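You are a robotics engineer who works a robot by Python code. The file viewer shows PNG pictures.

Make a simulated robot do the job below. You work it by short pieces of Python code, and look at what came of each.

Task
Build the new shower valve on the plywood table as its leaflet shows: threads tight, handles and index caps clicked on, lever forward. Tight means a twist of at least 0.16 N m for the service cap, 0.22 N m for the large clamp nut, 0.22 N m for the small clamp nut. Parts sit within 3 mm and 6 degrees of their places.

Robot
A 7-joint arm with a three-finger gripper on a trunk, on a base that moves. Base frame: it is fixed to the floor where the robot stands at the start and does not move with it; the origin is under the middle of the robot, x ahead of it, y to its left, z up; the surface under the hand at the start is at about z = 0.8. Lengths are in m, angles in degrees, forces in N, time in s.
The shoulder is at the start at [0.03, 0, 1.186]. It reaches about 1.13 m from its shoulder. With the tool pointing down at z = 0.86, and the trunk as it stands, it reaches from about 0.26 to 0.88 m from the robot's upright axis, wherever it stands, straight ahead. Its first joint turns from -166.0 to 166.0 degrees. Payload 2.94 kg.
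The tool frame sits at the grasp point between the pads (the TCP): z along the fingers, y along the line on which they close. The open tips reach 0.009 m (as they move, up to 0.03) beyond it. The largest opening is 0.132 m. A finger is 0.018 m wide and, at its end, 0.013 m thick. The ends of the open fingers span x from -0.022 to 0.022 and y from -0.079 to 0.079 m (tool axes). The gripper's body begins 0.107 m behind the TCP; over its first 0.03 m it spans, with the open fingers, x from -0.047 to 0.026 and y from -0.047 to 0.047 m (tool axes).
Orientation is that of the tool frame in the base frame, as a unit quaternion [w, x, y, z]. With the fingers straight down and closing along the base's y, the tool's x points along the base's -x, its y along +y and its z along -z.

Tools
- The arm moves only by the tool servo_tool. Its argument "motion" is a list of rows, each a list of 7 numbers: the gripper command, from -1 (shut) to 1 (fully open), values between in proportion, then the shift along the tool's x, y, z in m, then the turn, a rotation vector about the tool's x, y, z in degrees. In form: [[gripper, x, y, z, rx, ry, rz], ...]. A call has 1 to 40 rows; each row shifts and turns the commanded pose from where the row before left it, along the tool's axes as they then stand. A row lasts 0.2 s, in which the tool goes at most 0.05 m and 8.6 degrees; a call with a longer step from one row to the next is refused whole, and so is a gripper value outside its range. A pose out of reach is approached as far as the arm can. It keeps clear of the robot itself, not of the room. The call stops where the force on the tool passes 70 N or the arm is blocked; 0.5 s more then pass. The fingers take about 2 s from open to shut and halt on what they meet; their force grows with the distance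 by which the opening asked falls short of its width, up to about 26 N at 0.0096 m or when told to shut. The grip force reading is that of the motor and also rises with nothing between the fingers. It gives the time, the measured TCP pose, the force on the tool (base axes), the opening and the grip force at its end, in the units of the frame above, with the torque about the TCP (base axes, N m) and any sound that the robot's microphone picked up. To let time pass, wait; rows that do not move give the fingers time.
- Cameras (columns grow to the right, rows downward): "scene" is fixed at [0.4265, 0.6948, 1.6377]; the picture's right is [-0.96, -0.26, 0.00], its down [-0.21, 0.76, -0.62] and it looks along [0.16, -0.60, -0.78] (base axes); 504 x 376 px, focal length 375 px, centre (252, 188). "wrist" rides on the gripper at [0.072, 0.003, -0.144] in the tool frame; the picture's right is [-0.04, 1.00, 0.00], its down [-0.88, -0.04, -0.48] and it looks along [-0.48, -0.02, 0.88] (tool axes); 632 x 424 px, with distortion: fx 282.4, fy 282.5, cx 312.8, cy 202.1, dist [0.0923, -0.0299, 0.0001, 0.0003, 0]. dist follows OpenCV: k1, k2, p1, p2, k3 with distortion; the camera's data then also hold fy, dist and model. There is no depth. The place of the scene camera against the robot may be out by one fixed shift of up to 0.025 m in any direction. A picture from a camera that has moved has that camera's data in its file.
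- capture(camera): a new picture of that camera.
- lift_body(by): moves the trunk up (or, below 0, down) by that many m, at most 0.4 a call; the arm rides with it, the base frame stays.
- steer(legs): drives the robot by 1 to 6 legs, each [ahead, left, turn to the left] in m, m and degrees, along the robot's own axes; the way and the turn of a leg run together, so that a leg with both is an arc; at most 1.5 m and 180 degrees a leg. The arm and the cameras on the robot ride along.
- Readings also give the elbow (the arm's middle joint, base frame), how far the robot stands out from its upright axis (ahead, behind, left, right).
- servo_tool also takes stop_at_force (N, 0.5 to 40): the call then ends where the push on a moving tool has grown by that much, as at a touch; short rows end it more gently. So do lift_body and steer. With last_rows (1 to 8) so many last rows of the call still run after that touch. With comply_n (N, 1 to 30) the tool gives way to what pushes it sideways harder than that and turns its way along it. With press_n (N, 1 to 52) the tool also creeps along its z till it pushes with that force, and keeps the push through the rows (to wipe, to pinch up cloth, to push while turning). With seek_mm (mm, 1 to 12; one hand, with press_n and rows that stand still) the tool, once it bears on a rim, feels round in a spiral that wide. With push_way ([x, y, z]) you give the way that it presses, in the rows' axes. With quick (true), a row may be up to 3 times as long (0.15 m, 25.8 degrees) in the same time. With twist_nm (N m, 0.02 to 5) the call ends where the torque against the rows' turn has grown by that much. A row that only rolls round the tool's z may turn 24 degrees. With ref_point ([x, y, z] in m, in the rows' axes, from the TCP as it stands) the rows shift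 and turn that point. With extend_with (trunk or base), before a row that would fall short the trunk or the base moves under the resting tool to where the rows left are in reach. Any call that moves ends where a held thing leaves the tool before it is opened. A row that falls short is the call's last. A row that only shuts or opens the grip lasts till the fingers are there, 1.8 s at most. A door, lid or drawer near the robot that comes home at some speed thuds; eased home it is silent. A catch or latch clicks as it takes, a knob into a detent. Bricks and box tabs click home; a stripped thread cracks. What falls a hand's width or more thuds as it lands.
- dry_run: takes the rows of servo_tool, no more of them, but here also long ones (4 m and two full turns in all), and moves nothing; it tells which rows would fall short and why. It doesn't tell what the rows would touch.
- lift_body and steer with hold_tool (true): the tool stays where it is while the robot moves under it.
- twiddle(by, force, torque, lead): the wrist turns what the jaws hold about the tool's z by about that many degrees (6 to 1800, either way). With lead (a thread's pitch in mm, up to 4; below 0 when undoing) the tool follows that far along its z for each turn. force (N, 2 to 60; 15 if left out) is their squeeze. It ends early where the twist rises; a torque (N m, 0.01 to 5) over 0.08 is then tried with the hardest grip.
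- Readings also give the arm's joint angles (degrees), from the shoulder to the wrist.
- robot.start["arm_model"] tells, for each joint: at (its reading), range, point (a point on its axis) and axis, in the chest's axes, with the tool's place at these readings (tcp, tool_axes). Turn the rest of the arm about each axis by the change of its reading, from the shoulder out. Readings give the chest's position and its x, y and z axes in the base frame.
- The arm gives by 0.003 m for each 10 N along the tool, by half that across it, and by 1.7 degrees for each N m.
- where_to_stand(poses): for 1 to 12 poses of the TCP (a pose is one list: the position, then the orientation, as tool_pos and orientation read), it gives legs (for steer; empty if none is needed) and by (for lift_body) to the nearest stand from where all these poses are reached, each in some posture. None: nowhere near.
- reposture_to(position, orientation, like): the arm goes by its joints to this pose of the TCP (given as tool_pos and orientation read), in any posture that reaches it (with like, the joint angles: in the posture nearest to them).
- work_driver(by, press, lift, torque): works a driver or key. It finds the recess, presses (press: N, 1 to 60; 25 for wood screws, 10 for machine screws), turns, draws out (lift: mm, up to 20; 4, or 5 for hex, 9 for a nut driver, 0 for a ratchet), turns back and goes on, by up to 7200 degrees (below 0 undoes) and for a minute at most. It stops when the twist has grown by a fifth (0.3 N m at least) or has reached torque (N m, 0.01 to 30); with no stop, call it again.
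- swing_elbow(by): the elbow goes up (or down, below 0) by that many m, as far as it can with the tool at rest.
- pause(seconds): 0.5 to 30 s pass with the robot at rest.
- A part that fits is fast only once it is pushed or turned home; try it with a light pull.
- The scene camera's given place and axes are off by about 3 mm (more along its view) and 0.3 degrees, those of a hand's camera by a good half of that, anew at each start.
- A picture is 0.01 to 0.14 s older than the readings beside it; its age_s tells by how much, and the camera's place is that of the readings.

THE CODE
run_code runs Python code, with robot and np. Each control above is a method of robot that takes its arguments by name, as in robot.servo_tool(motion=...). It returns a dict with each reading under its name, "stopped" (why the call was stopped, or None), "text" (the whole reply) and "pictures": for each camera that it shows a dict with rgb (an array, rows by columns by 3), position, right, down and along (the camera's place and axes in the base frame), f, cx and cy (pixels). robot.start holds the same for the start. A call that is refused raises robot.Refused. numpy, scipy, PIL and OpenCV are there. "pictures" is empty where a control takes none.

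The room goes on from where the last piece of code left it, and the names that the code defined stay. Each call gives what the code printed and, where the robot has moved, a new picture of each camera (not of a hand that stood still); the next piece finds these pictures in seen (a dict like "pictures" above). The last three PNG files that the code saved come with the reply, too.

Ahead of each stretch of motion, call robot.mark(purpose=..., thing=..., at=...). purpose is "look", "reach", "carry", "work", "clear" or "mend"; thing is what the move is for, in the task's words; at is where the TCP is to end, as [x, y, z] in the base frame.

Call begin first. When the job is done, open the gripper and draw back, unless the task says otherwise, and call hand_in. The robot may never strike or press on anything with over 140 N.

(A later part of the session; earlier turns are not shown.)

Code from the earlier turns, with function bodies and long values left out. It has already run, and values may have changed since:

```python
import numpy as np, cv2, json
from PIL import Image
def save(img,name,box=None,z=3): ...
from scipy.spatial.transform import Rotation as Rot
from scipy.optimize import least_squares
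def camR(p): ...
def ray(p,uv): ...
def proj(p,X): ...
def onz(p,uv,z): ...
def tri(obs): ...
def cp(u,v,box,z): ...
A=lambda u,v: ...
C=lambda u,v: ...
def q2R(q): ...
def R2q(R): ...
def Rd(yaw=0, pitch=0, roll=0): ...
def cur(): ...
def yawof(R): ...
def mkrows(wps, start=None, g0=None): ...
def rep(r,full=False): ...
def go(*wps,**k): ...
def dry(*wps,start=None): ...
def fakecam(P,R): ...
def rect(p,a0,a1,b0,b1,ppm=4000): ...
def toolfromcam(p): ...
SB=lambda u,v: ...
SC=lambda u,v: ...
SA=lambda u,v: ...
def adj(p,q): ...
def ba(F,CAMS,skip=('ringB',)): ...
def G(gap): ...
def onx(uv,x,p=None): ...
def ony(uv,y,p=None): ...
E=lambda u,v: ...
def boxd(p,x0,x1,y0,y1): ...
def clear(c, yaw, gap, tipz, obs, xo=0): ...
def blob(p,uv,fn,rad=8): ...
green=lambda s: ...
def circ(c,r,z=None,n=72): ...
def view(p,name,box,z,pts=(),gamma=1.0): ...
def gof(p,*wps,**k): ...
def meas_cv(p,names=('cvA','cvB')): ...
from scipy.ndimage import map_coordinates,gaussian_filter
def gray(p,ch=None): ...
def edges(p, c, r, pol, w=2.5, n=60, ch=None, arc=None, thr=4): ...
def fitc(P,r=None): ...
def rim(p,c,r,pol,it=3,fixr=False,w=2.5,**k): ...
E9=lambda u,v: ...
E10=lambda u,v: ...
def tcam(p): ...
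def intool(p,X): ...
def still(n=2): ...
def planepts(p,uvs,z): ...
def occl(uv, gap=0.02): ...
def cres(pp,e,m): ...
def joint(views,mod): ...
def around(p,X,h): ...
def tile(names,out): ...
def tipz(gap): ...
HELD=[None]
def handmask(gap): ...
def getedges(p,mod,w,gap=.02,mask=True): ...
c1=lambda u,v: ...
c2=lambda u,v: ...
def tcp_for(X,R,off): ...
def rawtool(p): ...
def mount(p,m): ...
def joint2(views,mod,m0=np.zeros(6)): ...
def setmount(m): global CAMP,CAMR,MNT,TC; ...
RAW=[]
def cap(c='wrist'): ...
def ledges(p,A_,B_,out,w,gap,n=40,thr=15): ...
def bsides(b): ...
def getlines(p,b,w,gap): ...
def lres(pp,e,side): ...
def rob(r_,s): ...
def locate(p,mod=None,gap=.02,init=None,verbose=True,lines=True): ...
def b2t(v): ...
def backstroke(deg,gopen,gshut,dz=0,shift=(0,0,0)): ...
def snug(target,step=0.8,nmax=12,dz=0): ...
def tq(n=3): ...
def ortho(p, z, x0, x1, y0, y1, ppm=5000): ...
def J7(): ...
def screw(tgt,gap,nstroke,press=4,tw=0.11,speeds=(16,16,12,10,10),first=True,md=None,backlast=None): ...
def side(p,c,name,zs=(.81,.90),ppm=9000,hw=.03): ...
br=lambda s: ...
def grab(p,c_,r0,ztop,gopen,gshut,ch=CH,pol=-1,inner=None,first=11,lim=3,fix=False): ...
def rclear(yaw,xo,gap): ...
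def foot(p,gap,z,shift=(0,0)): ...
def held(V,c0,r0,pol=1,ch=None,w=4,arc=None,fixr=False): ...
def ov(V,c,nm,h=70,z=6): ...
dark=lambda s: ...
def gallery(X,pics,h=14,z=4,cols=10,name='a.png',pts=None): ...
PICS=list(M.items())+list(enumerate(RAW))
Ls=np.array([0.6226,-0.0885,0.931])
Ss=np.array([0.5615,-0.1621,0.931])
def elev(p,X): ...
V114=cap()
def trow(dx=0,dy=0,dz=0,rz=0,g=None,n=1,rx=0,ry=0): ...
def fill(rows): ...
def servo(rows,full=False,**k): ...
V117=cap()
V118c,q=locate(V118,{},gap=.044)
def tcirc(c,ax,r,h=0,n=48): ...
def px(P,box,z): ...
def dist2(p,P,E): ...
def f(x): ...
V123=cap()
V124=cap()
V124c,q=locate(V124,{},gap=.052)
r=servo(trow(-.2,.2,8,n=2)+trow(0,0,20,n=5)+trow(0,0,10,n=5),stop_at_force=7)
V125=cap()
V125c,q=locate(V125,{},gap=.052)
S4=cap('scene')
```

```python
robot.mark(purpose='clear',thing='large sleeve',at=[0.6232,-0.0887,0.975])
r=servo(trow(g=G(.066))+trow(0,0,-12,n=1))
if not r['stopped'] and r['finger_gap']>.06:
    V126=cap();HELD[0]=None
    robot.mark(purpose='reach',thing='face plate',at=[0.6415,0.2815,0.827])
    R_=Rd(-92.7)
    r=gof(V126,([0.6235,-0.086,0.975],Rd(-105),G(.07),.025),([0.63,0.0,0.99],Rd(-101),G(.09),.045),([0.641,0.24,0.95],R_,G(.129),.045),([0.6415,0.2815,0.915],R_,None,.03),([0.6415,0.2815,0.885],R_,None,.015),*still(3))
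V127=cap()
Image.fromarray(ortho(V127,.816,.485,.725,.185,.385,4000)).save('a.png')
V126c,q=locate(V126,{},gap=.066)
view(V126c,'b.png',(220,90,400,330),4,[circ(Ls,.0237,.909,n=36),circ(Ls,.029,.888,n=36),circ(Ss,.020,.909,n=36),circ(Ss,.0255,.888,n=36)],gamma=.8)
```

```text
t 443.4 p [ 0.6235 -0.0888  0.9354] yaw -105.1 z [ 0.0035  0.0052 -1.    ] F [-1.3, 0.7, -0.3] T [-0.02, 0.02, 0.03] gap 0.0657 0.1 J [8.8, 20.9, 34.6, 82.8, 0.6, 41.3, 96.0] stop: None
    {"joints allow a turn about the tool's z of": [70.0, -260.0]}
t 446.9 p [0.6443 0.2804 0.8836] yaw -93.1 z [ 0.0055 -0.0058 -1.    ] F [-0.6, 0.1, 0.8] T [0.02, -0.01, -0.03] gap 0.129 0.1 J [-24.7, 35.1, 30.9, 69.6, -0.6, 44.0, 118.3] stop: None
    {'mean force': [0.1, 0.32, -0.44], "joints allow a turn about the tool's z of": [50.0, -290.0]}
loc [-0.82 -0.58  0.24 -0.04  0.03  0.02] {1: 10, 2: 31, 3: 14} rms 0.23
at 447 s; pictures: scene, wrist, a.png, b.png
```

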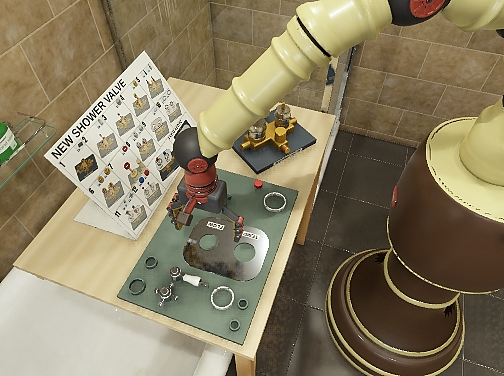

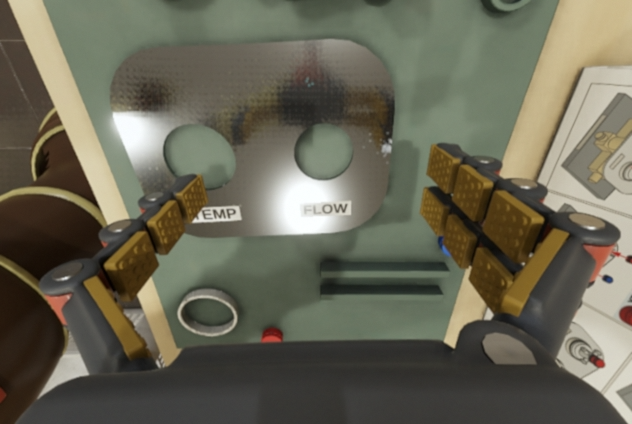

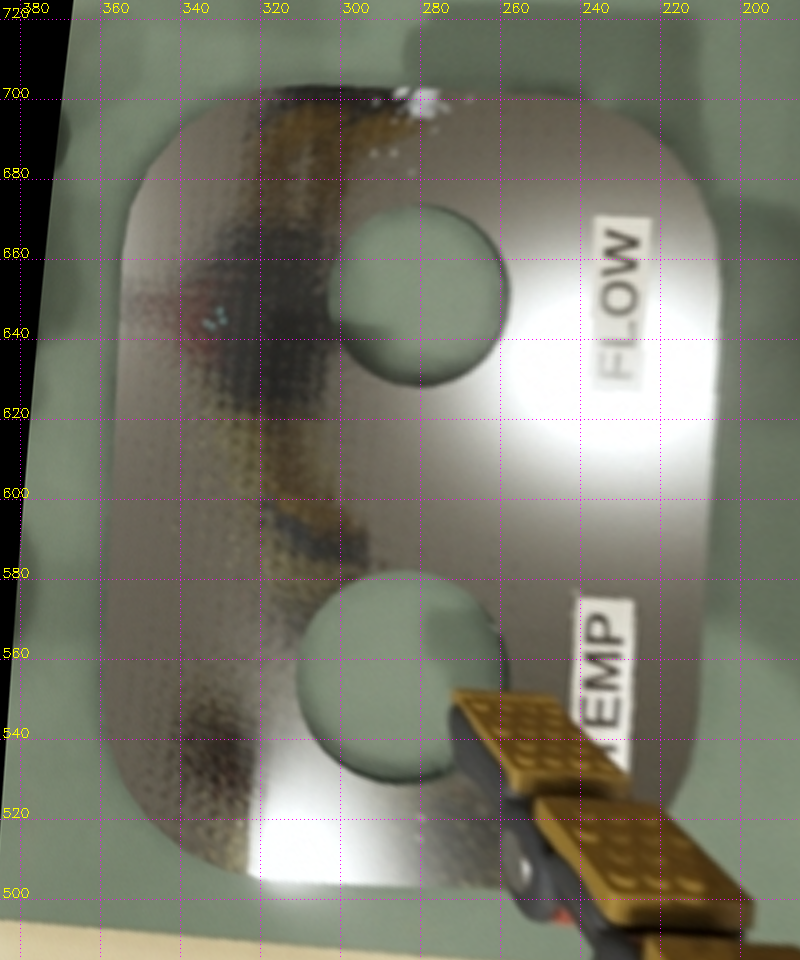

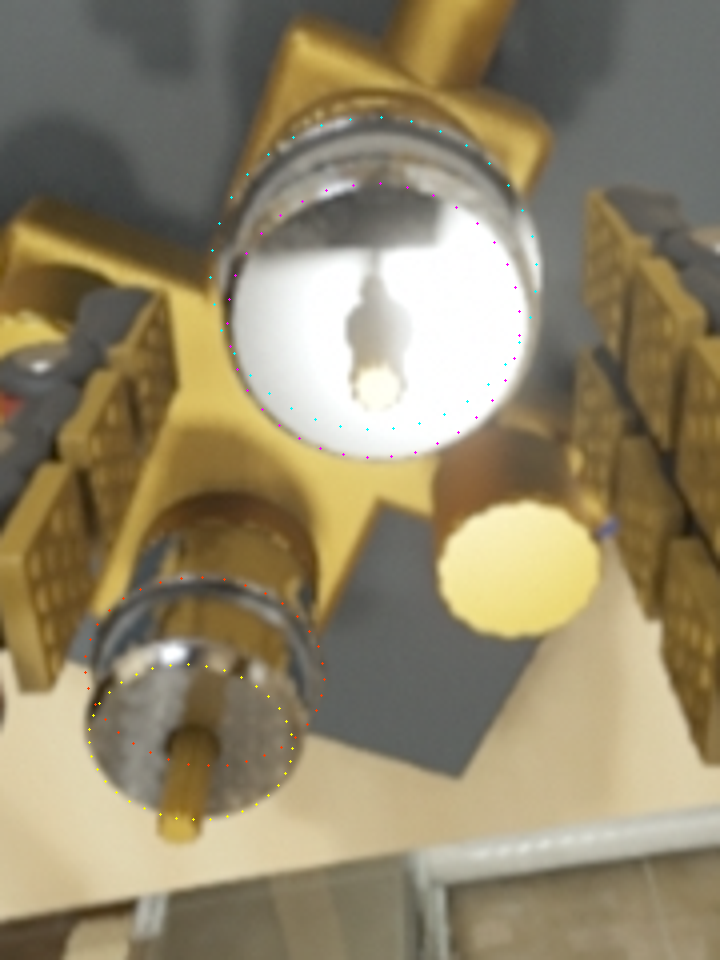

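```python
GR=np.array([-1.5,2.5,-1.0])
def platefit(V,cT,cF,arcT=None,arcF=None,w=3):
    cT,rT,e1,n1=rim(V,cT,.0268,-1,w=w,ch=GR,arc=arcT);cF,rF,e2,n2=rim(V,cF,.0228,-1,w=w,ch=GR,arc=arcF)
    d=cF-cT;print('T',cT,round(rT*1000,2),e1,n1,'F',cF,round(rF*1000,2),e2,n2,'sp %.2f dir %.2f'%(np.linalg.norm(d)*1000,np.degrees(np.arctan2(d[1],d[0]))));return cT,cF,rT,rF
cT,cF,rT,rF=platefit(V127,[.5555,.2845,.8155],[.651,.280,.8155],arcT=[(285,565)])
def plate_outline(cT,cF,L=.1,W=.075,rc=.046,n=12):
    c=(cT+cF)/2;u=(cF-cT)/np.linalg.norm(cF-cT);v=np.cross([0,0,1],u);v/=np.linalg.norm(v);P=[]
    for sx,sy,a0 in((1,1,0),(-1,1,90),(-1,-1,180),(1,-1,270)):
        for a in np.radians(np.linspace(a0,a0+90,n)): P.append(c+u*(sx*(L-rc)+rc*np.cos(a))+v*(sy*(W-rc)+rc*np.sin(a)))
    for t in np.linspace(-1,1,9): P+=[c+u*L+v*t*(W-rc),c-u*L+v*t*(W-rc),c+v*W+u*t*(L-rc),c-v*W+u*t*(L-rc)]
    return np.array(P)
view(V127,'a.png',(100,25,420,250),4,[circ(cT,rT),circ(cF,rF),plate_outline(cT,cF)],gamma=.8)
T,Rn=toolfromcam(V127);print(T,Rn.as_matrix()[:,2],intool(V127,cT),intool(V127,cF))
view(V127,'b.png',(140,130,260,300),6)
```

```text
T [0.5558 0.2846 0.8155] 26.51 0.35 44 F [0.6513 0.2805 0.8155] 22.42 0.3 48 sp 95.63 dir -2.50
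[0.6437 0.2816 0.8827] [ 0.0017 -0.0062 -1.    ] [ -1.19 -88.06  67.07] [-0.26  7.57 67.26]
at 447 s; pictures: a.png, b.png
```

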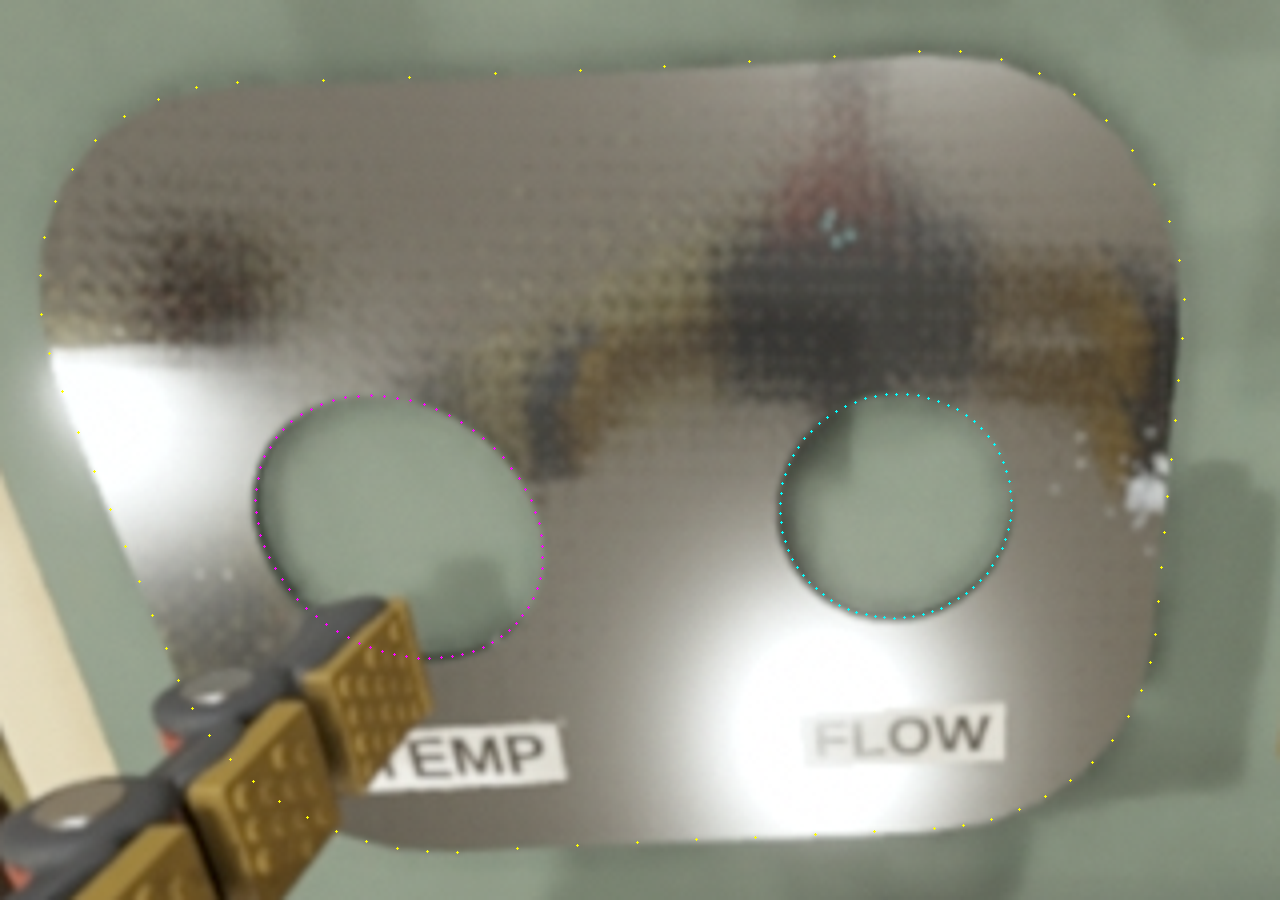

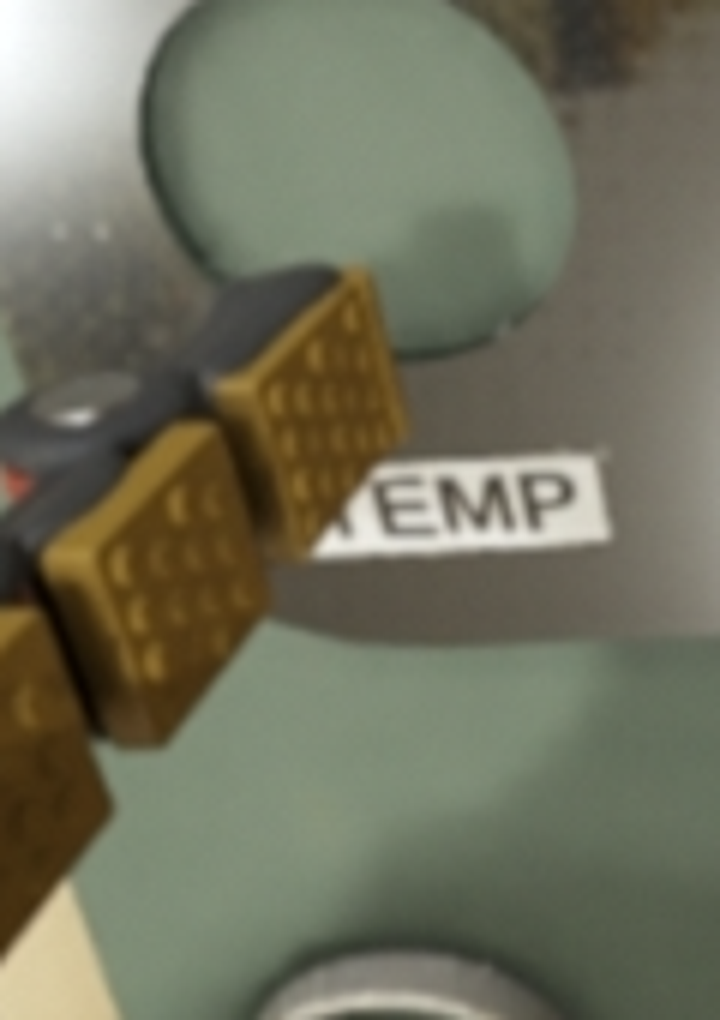

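```python
u_=(cF-cT)/np.linalg.norm(cF-cT);R_=Rd(-92.5);P=cT+u_*.0865
r=gof(V127,([P[0],P[1],0.86],R_,None,.013),([P[0],P[1],0.836],R_,None,.009),*still(3),stop_at_force=4)
V128=cap();cT,cF,rT,rF=platefit(V128,cT,cF,arcT=[(45,200)],w=4)
T,Rn=toolfromcam(V128);print(T,Rn.as_matrix()[:,2],intool(V128,cT),intool(V128,cF))
view(V128,'a.png',(60,10,500,280),3,[circ(cT,rT),circ(cF,rF),plate_outline(cT,cF)]+foot(V128,.129,.8155),gamma=.8)
```

```text
t 449.5 p [0.6415 0.2807 0.8357] yaw -92.8 z [ 0.01    0.004  -0.9999] F [0.0, -0.4, -0.6] T [0.0, 0.01, -0.01] gap 0.129 0.2 J [-24.6, 38.4, 32.5, 68.6, -0.1, 39.6, 117.3] stop: None
    {'mean force': [-0.03, 0.1, -0.43], "joints allow a turn about the tool's z of": [50.0, -290.0]}
T [0.5564 0.2845 0.8155] 27.27 0.23 19 F [0.6513 0.2811 0.8155] 22.84 0.33 40 sp 94.97 dir -2.07
[0.6416 0.2817 0.8346] [ 0.0088  0.0045 -1.    ] [ -1.03 -85.45  18.39] [-0.34  9.52 19.21]
at 450 s; pictures: scene, wrist, a.png
```

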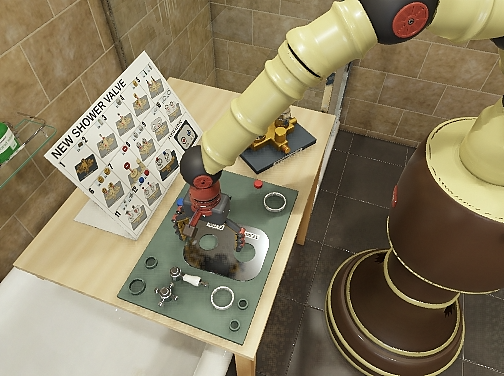

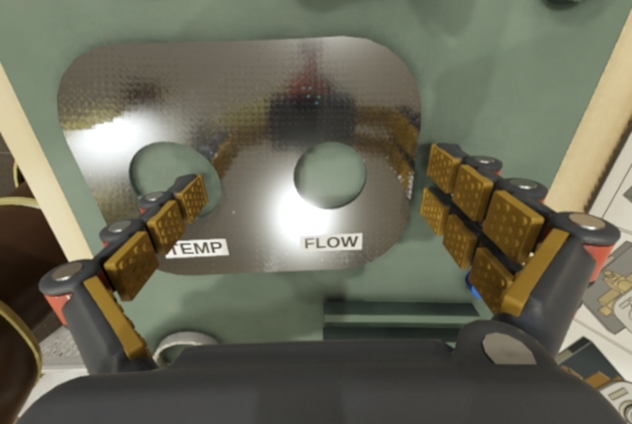

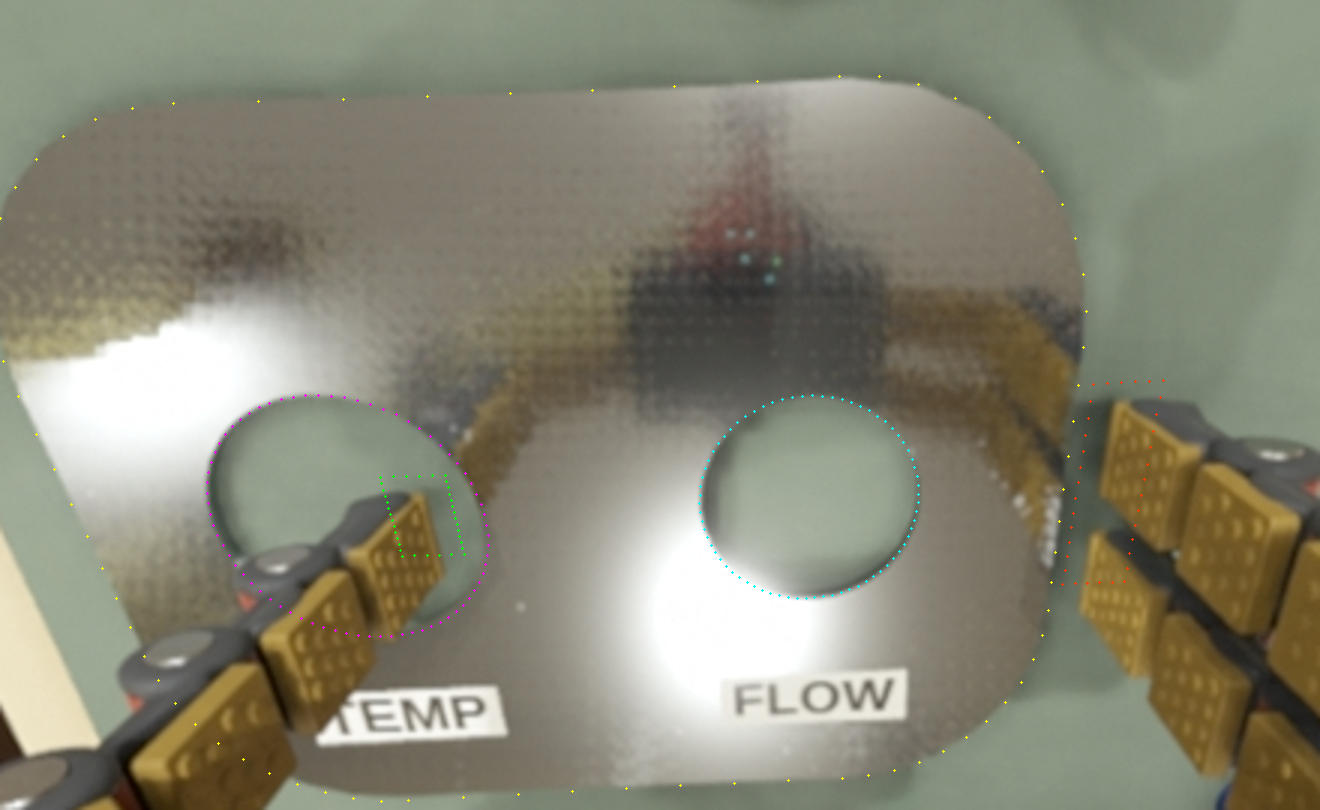

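```python
R_=Rd(-92.45);P=T+Rn.apply([-.0005,.0003,0])
r=gof(V128,([P[0],P[1],0.830],R_,None,.0025),([P[0],P[1],0.820],R_,None,.0012),stop_at_force=3)
V129=cap();cT,cF,rT,rF=platefit(V129,cT,cF,arcT=[(45,180)],w=4)
T,Rn=toolfromcam(V129);print(T,Rn.as_matrix()[:,2],intool(V129,cT),intool(V129,cF),tipz(.129),tipz(.1223))
view(V129,'a.png',(100,120,260,260),6,gamma=.8);view(V129,'b.png',(370,110,530,270),6,gamma=.8)
```

```text
t 452.6 p [0.643  0.2805 0.8214] yaw -92.6 z [-0.0014 -0.0014 -1.    ] F [0.4, -0.1, 0.8] T [0.01, -0.03, -0.01] gap 0.1297 0.3 J [-24.6, 40.0, 32.4, 67.6, 0.0, 39.6, 117.2] stop: stopped in row 11: the force on the tool changed by as much as was asked; the commanded pose now lies on the row's line, as far along as the tool got
    {"joints allow a turn about the tool's z of": [50.0, -290.0], 'stopped in row 11': "the force on the tool changed by as much as was asked; the commanded pose now lies on the row's line, as far along as the tool got"}
T [0.5554 0.2818 0.8155] 27.78 0.27 18 F [0.6508 0.2787 0.8155] 23.05 0.3 28 sp 95.54 dir -1.89
[0.6417 0.2795 0.8219] [-0.0016  0.     -1.    ] [ -1.63 -86.3    6.55] [-0.41  9.23  6.39] 0.01085953144040744 0.013918251130524506
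at 453 s; pictures: scene, wrist, a.png, b.png
```

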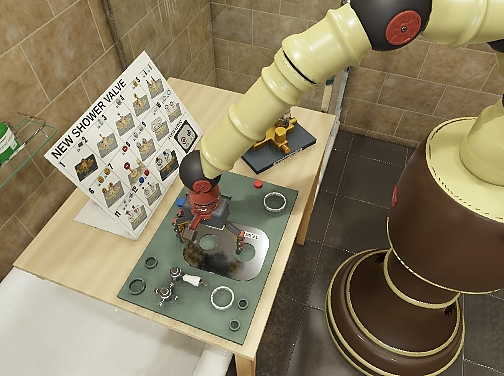

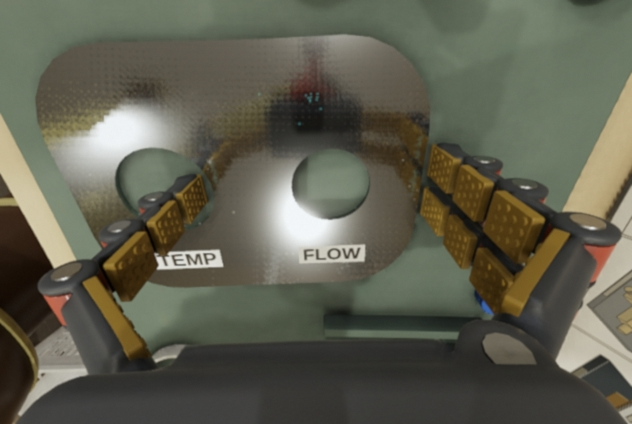

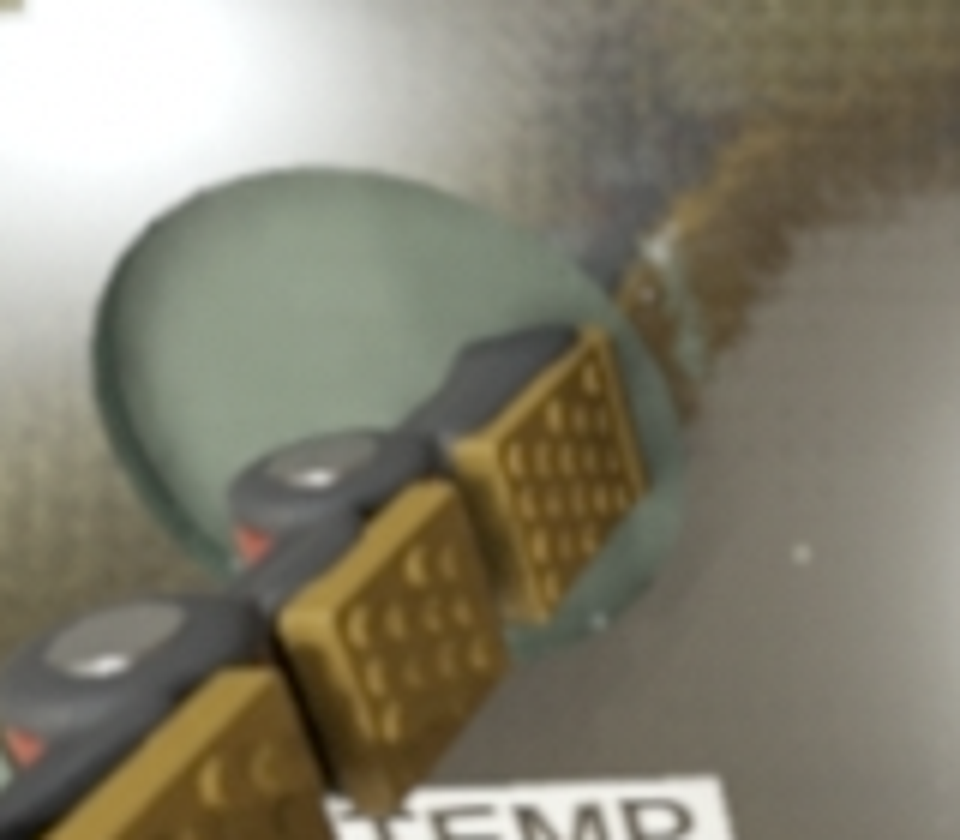

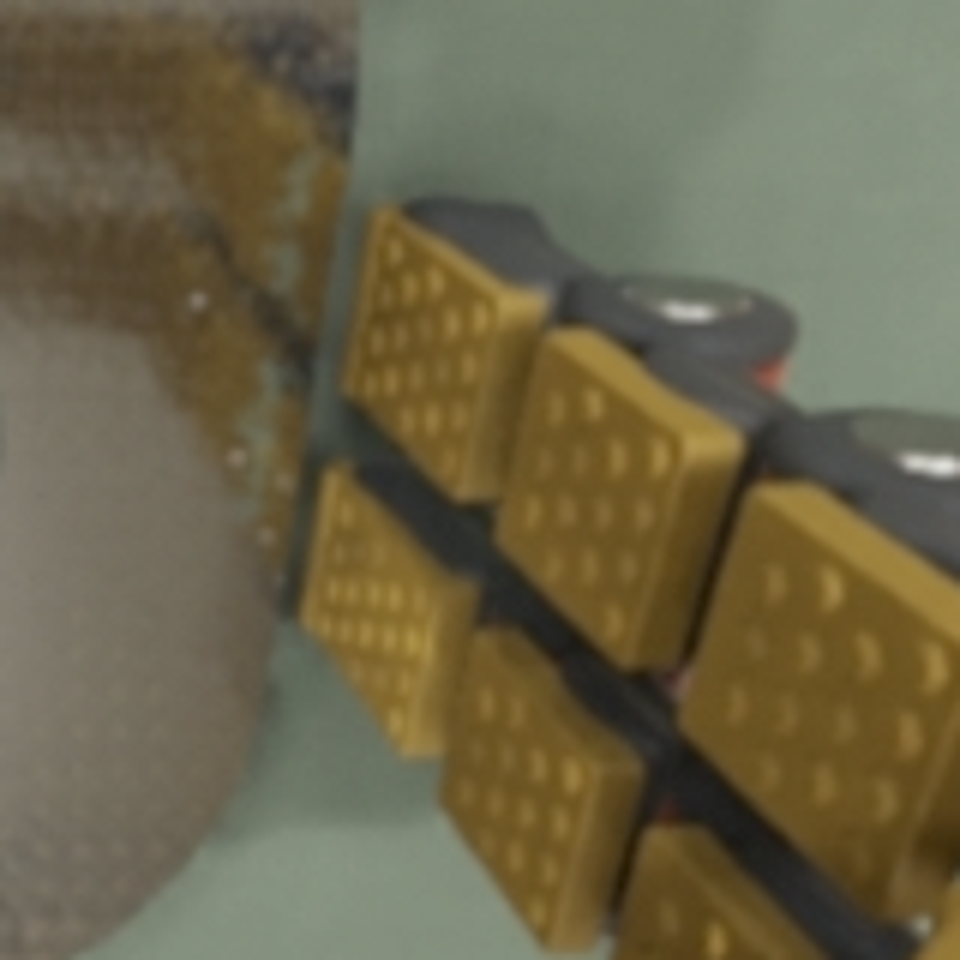

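```python
r=servo(trow(0,0,-2.3,g=G(.111))+trow()+trow(n=3))
V130=cap();cT,cF,rT,rF=platefit(V130,cT,cF,arcT=[(45,180)],w=4)
T,Rn=toolfromcam(V130);print(T,Rn.as_matrix()[:,2],intool(V130,cT),intool(V130,cF))
view(V130,'a.png',(100,120,260,260),5,gamma=.8);view(V130,'b.png',(370,110,530,250),5,gamma=.8);tile(['a.png','b.png'],'c.png')
```

```text
t 453.7 p [0.6424 0.2793 0.8256] yaw -92.6 z [-0.0001 -0.0028 -1.    ] F [-0.4, -0.8, 7.9] T [0.16, 0.91, 0.04] gap 0.1208 23.9 J [-24.6, 39.9, 32.2, 67.6, -0.1, 40.0, 117.3] stop: None
    {'mean force': [-0.26, -0.69, 4.82], "joints allow a turn about the tool's z of": [50.0, -290.0]}
T [0.5534 0.2814 0.8155] 28.95 0.24 12 F [0.6505 0.2801 0.8155] 22.42 0.26 30 sp 97.13 dir -0.77
[0.6419 0.2807 0.8272] [-0.0019 -0.0012 -1.    ] [ -3.26 -88.41  11.87] [-0.18  8.68 11.68]
at 454 s; pictures: scene, wrist, a.png, b.png, c.png
```

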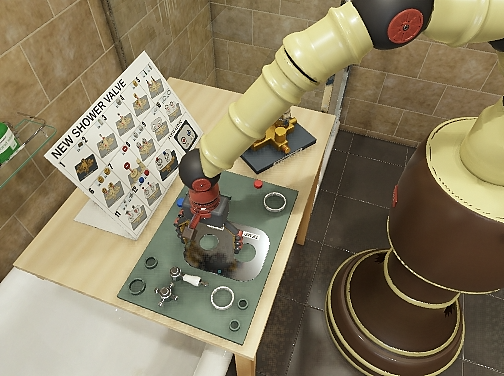

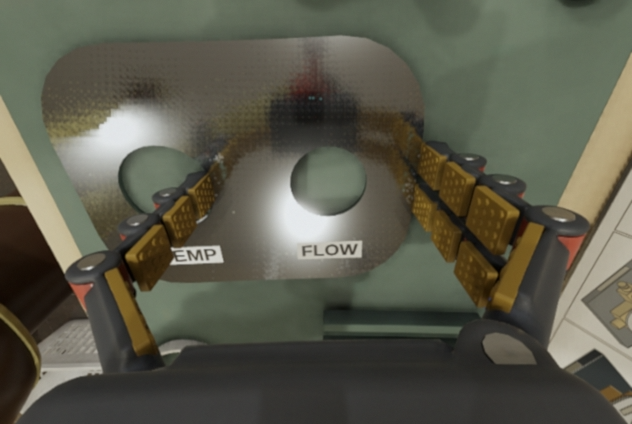

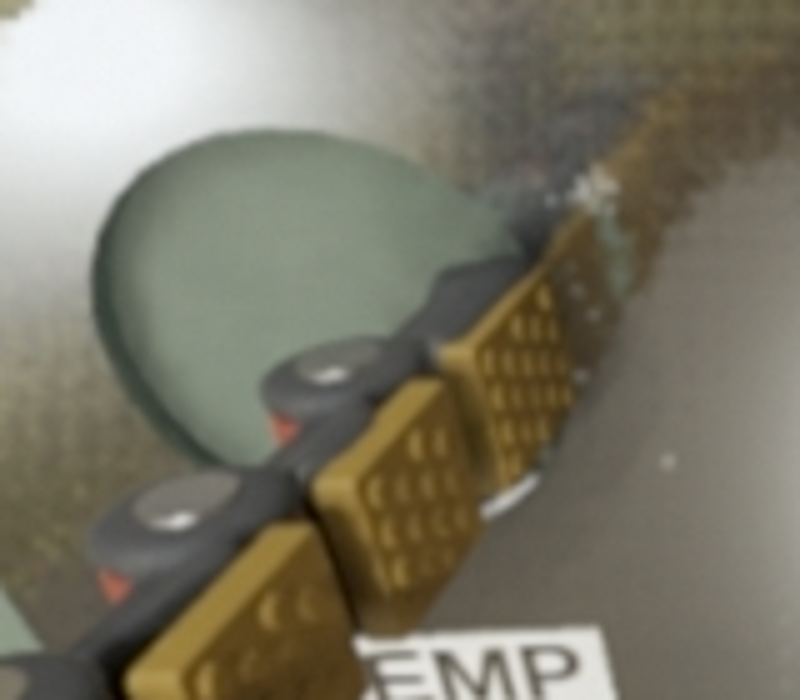

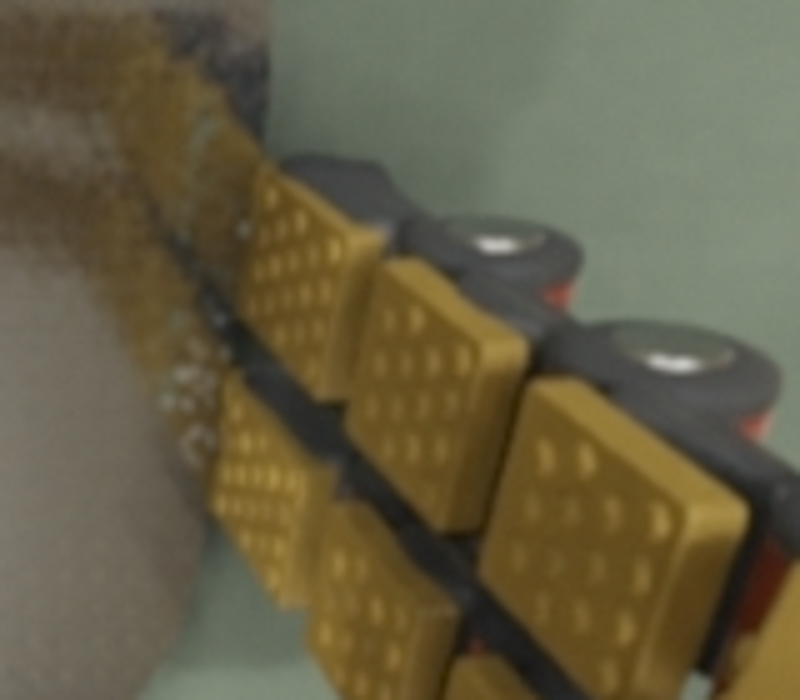

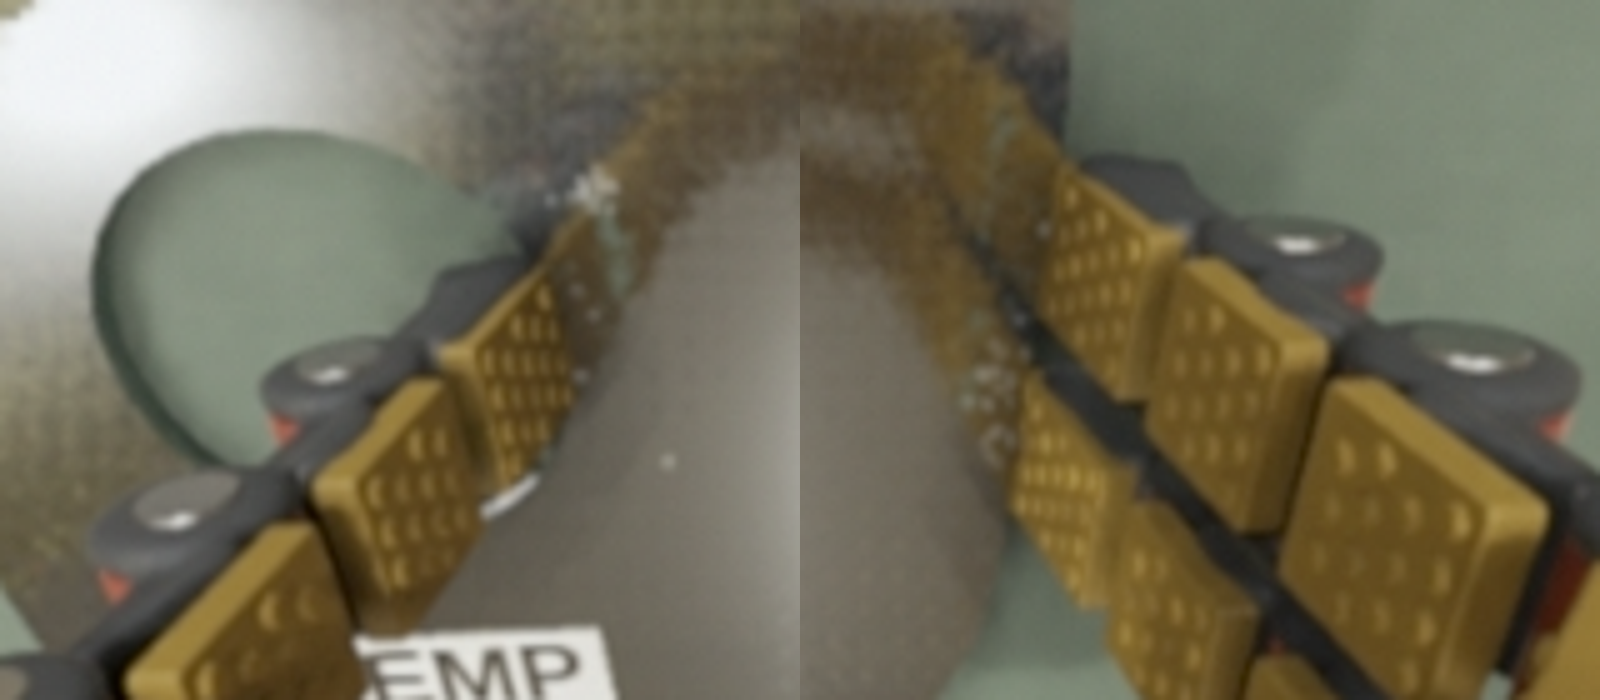

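```python
robot.mark(purpose='carry',thing='face plate',at=[0.5675,-0.155,0.927])
r=servo(trow(0,0,-4,n=2)+trow(0,0,-12,n=3)+trow(n=3))
V131=cap();T131=tcam(V131)
Image.fromarray(V131['rgb']).crop((30,15,480,310)).resize((1350,885),Image.BICUBIC).save('a.png')
```

```text
t 455.4 p [0.6416 0.2812 0.8399] yaw -92.6 z [-0.0001 -0.0028 -1.    ] F [0.2, -0.1, -2.5] T [-0.01, -0.07, 0.0] gap 0.1208 22.9 J [-24.6, 38.4, 32.0, 68.4, -0.1, 40.8, 117.3] stop: None
    {'mean force': [-0.18, -0.13, -1.86], "joints allow a turn about the tool's z of": [50.0, -290.0]}
at 455 s; pictures: scene, wrist, a.png
```

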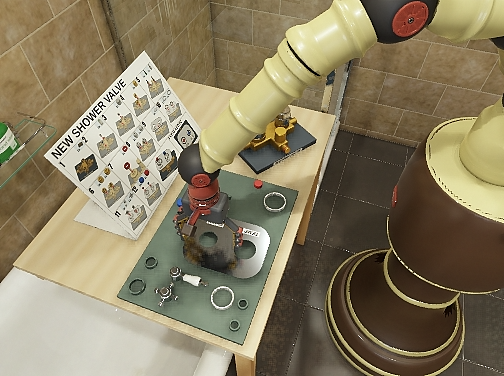

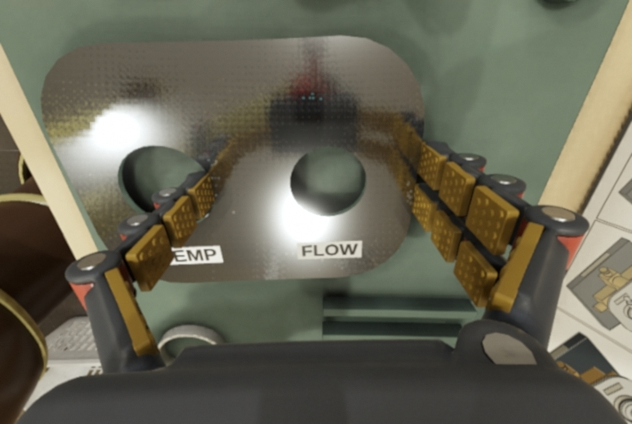

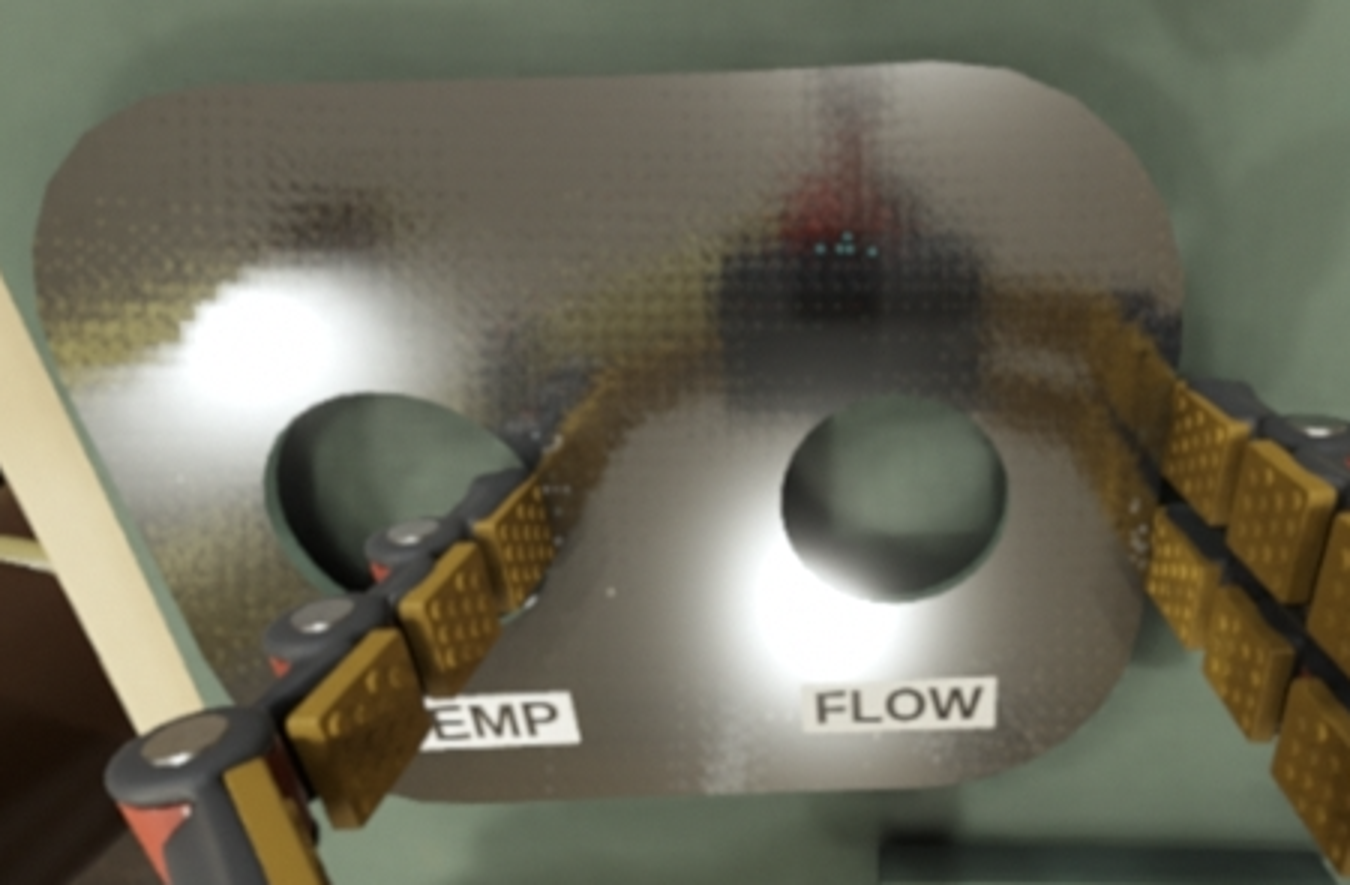

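```python
def edgeP(p,P,Nrm,pol,w=3,ch=GR,thr=3):
    I=gray(p,ch);I=cv2.GaussianBlur(I,(0,0),.6);uv=proj(p,P);uv2=proj(p,P+Nrm*1e-4);ss=np.arange(-w-.5,w+.51,.1);out=[]
    for i in range(len(P)):
        nr=uv2[i]-uv[i];nr/=np.linalg.norm(nr);q=uv[i]+ss[:,None]*nr
        if q[:,0].min()<1 or q[:,1].min()<1 or q[:,0].max()>I.shape[1]-2 or q[:,1].max()>I.shape[0]-2: continue
        v=map_coordinates(I,[q[:,1],q[:,0]],order=1,mode='nearest');g=(v[10:]-v[:-10]);g=np.abs(g) if pol==0 else g*pol;k=int(np.argmax(g))
        if g[k]>thr and 0<k<len(g)-1: out.append((i,q[k+5]))
    return out
# plate frame: origin FLOW hole centre on the top face, a = toward FLOW end (tool +y), b = tool +x
def ppose(x): return np.array(x[:3])/1000,Rot.from_rotvec(np.radians(x[3:6]))
def pmodel(dm):
    sp,rT,rF,L,W=dm;o=[]
    for a in np.radians(np.arange(-15,200,6)): o.append(('T',[rT*np.cos(a-1.2),-sp+rT*np.sin(-(a-1.2))*1.0,0],[-np.cos(a-1.2),np.sin(a-1.2),0])) if -50<np.degrees(a-1.2)<115 else None
    for a in np.radians(np.arange(0,360,8)): o.append(('F',[rF*np.cos(a),rF*np.sin(a),0],[-np.cos(a),-np.sin(a),0]))
    for t in np.linspace(-52,52,16): o.append(('n',[W,-sp/2+t,0],[1,0,0]))
    for t in np.linspace(-20,52,12): o.append(('f',[-W,-sp/2+t,0],[-1,0,0]))
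    for t in np.linspace(-20,28,10): o.append(('e',[t,-sp/2-L,0],[0,-1,0]))
    return [k for k,_,_ in o],np.array([P for _,P,_ in o])/1000,np.array([N for _,_,N in o],float)
def fitplate(T,x0,dm0,free=True,ws=(4,2.5,2)):
    x=np.r_[x0,dm0].astype(float)
    for w in ws:
        K,P,N=pmodel(x[6:]);c,R=ppose(x);E=edgeP(T,c+R.apply(P),R.apply(N),1,w=w)
        def f(y):
            K,P,N=pmodel(y[6:]);c,R=ppose(y);X=c+R.apply(P);uv=proj(T,X);tg=proj(T,X+1e-4*R.apply(np.cross([0,0,1],N)))-uv;tg/=np.linalg.norm(tg,axis=1)[:,None]
            res=[tg[i,0]*(e-uv[i])[1]-tg[i,1]*(e-uv[i])[0] for i,e in E]
            return np.r_[res,(y[6:]-dm0)/(np.array([.1,.5,.5,.7,.7]) if free else .01)]
        o=least_squares(f,x,loss='soft_l1',f_scale=.4);x=o.x
    print('pose',x[:6].round(2),'dims',x[6:].round(2),'n',len(E),'rms %.2f'%np.sqrt(np.mean(o.fun[:-5]**2)));return x,E
DM=np.array([95.8,26.8,22.8,100,75.])
xp,E=fitplate(T131,[-.2,8.7,11.7,0,0,0],DM)
K,P,N=pmodel(xp[6:]);c,R=ppose(xp);view(T131,'a.png',(30,15,480,310),3,[c+R.apply(P)],gamma=.8)
x0,E=fitplate(tcam(V130),xp[:6],DM);x0,E=fitplate(tcam(V128),[-.3,9.5,19.2,0,0,0],DM);x0,E=fitplate(tcam(V127),[-.3,7.6,67.2,0,0,0],DM)
print('TEMP hole in tool',(c+R.apply([0,-xp[6]/1000,0]))*1000,tipz(.1208))
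```

```text
pose [-0.41  8.27 10.12 -0.25  0.41 -0.1 ] dims [95.8  26.92 22.83 99.82 75.  ] n 93 rms 0.48
pose [-0.31  8.29 11.11  0.18 -0.17 -0.13] dims [95.81 26.72 22.67 99.77 74.96] n 86 rms 0.53
pose [-0.71  9.68 20.05  0.59 -0.18 -0.06] dims [95.8  26.89 22.83 99.89 75.19] n 99 rms 0.51
pose [-0.35  7.59 67.08 -0.07 -0.5  -0.55] dims [ 95.8   26.45  22.27 100.21  74.61] n 104 rms 0.54
TEMP hole in tool [ -0.5823 -87.5265  10.5319] 0.014549212028453678
at 455 s; pictures: a.png
```

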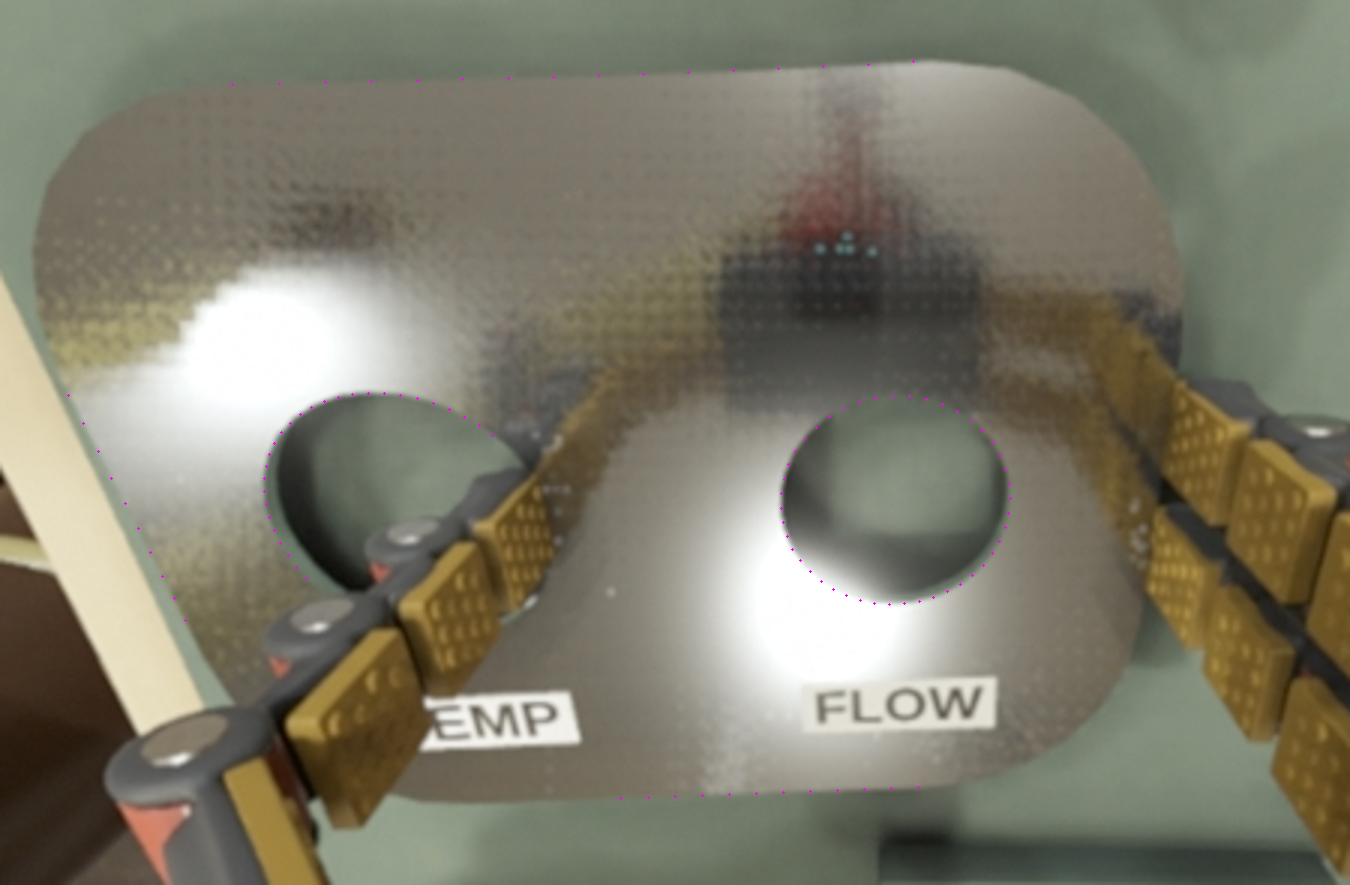

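```python
def onx(p,uv,x):
    d=ray(p,uv);o=np.array(p['position']);return (o+d*(x-o[0])/d[0])*1000
view(T131,'a.png',(50,160,230,320),6,gamma=.7)
for nm,uv in dict(pin1=(405,538),pin1back=(366,548),pin2=(315,620),pin2back=(265,640),pin3=(175,748),pin3back=(105,775),tipc=(540,478),padtop=(490,528),tipback=(490,470),distback=(445,515)).items():
    uv=px([uv],(30,15),3)[0];print(nm,onx(T131,uv,.009).round(1),onx(T131,uv,.0105).round(1))
```

```text
pin1 [  9.  -74.7 -15.3] [ 10.5 -72.9 -18.4]
pin1back [  9.  -79.5 -18.5] [ 10.5 -77.5 -21.5]
pin2 [  9.  -75.4 -40.6] [ 10.5 -73.6 -43.1]
pin2back [  9.  -79.4 -45.3] [ 10.5 -77.4 -47.7]
pin3 [  9.  -76.  -67.1] [ 10.5 -74.1 -69. ]
pin3back [  9.  -80.5 -71.1] [ 10.5 -78.5 -72.9]
tipc [  9.  -60.3   9.2] [ 10.5 -58.8   5.5]
padtop [  9.  -61.8 -12.5] [ 10.5 -60.3 -15.7]
tipback [  9.  -71.7  14.3] [ 10.5 -69.9  10.5]
distback [  9.  -71.8  -6.5] [ 10.5 -70.   -9.8]
at 455 s; pictures: a.png
```

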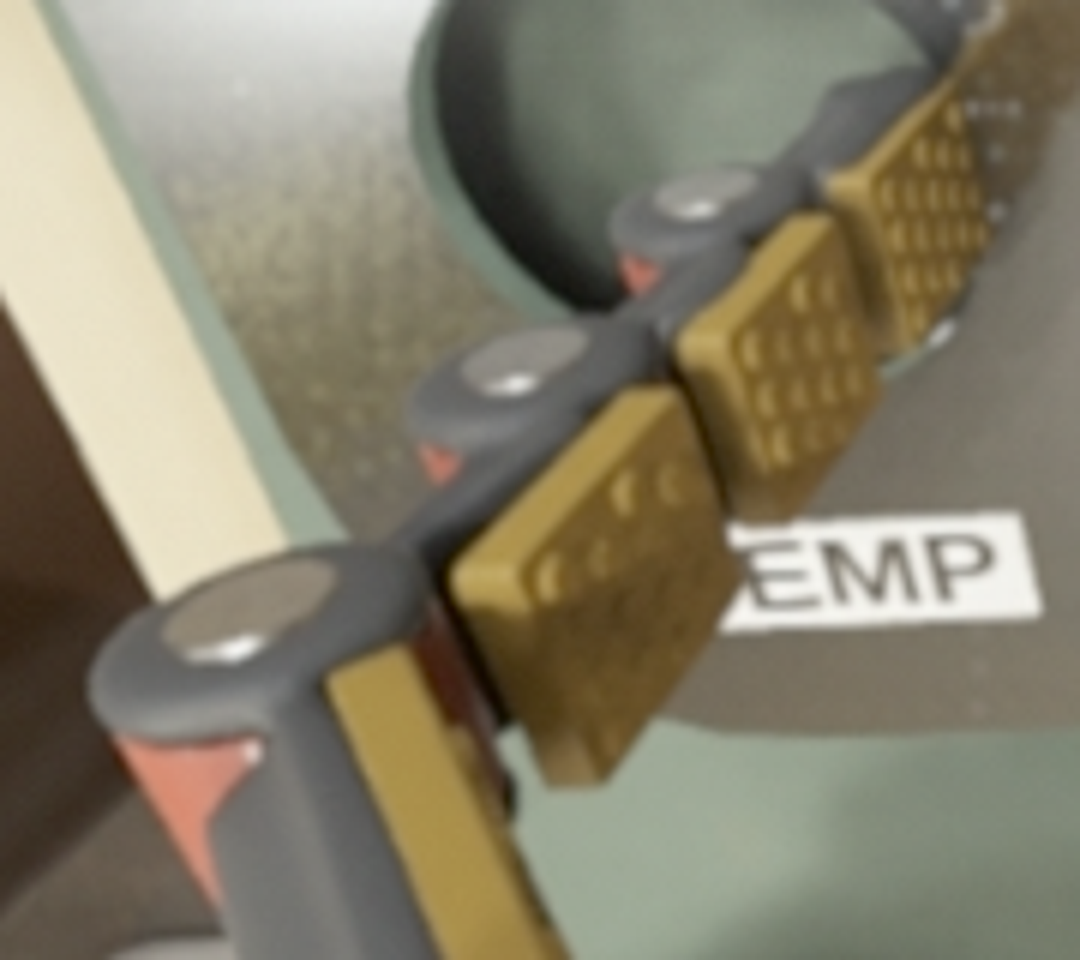

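```python
from scipy.interpolate import PchipInterpolator as PC
OF=np.array([-.35,8.3,10.7]);OT=np.array([-.55,-87.5,10.7])
Rf=Rd(140.3);Pf=tcp_for([Ss[0],Ss[1],0.952],Rf,OF);print(Pf,Pf+Rf.apply(OT/1000))
T,Rn=toolfromcam(V131);N=36
s=np.arange(1,N+1)/N
path=PC([0,.10,.22,.55,.8,.93,1],np.array([T,[0.635,0.272,0.885],[0.615,0.235,0.94],[0.585,0.07,0.985],[0.570,-0.095,0.982],[Pf[0],Pf[1]+.006,0.972],Pf]))(s)
yw=PC([0,.05,.15,.85,.96,1],[-92.6,-91,-74,120,139,140.3])(s)
print(np.abs(np.diff(np.r_[-92.6,yw])).max())
wps=[(path[i],Rd(yw[i]),None,.05,8.55) for i in range(N)]
rows=mkrows(wps+still(3),start=(T,Rn));print(len(rows))
print(robot.dry_run(motion=rows)['text'])
print('leaflet corner',onz(V118c,(572,118),.81),onz(V124c,(505,77),.81),onz(V114,(375,213),.81),onz(V114,(48,300),.81))
```

```text
[ 0.5671 -0.1559  0.9627] [ 0.6225 -0.0883  0.952 ]
8.76255542930242
45
Traceback (most recent call last):
  File "code153", line 11, in <module>
    print(robot.dry_run(motion=rows)['text'])
          ~~~~~~~~~~~~~^^^^^^^^^^^^^
Refused: the rows must be a list of 1 to 40 entries
at 455 s; pictures: none, as the robot has not moved
```

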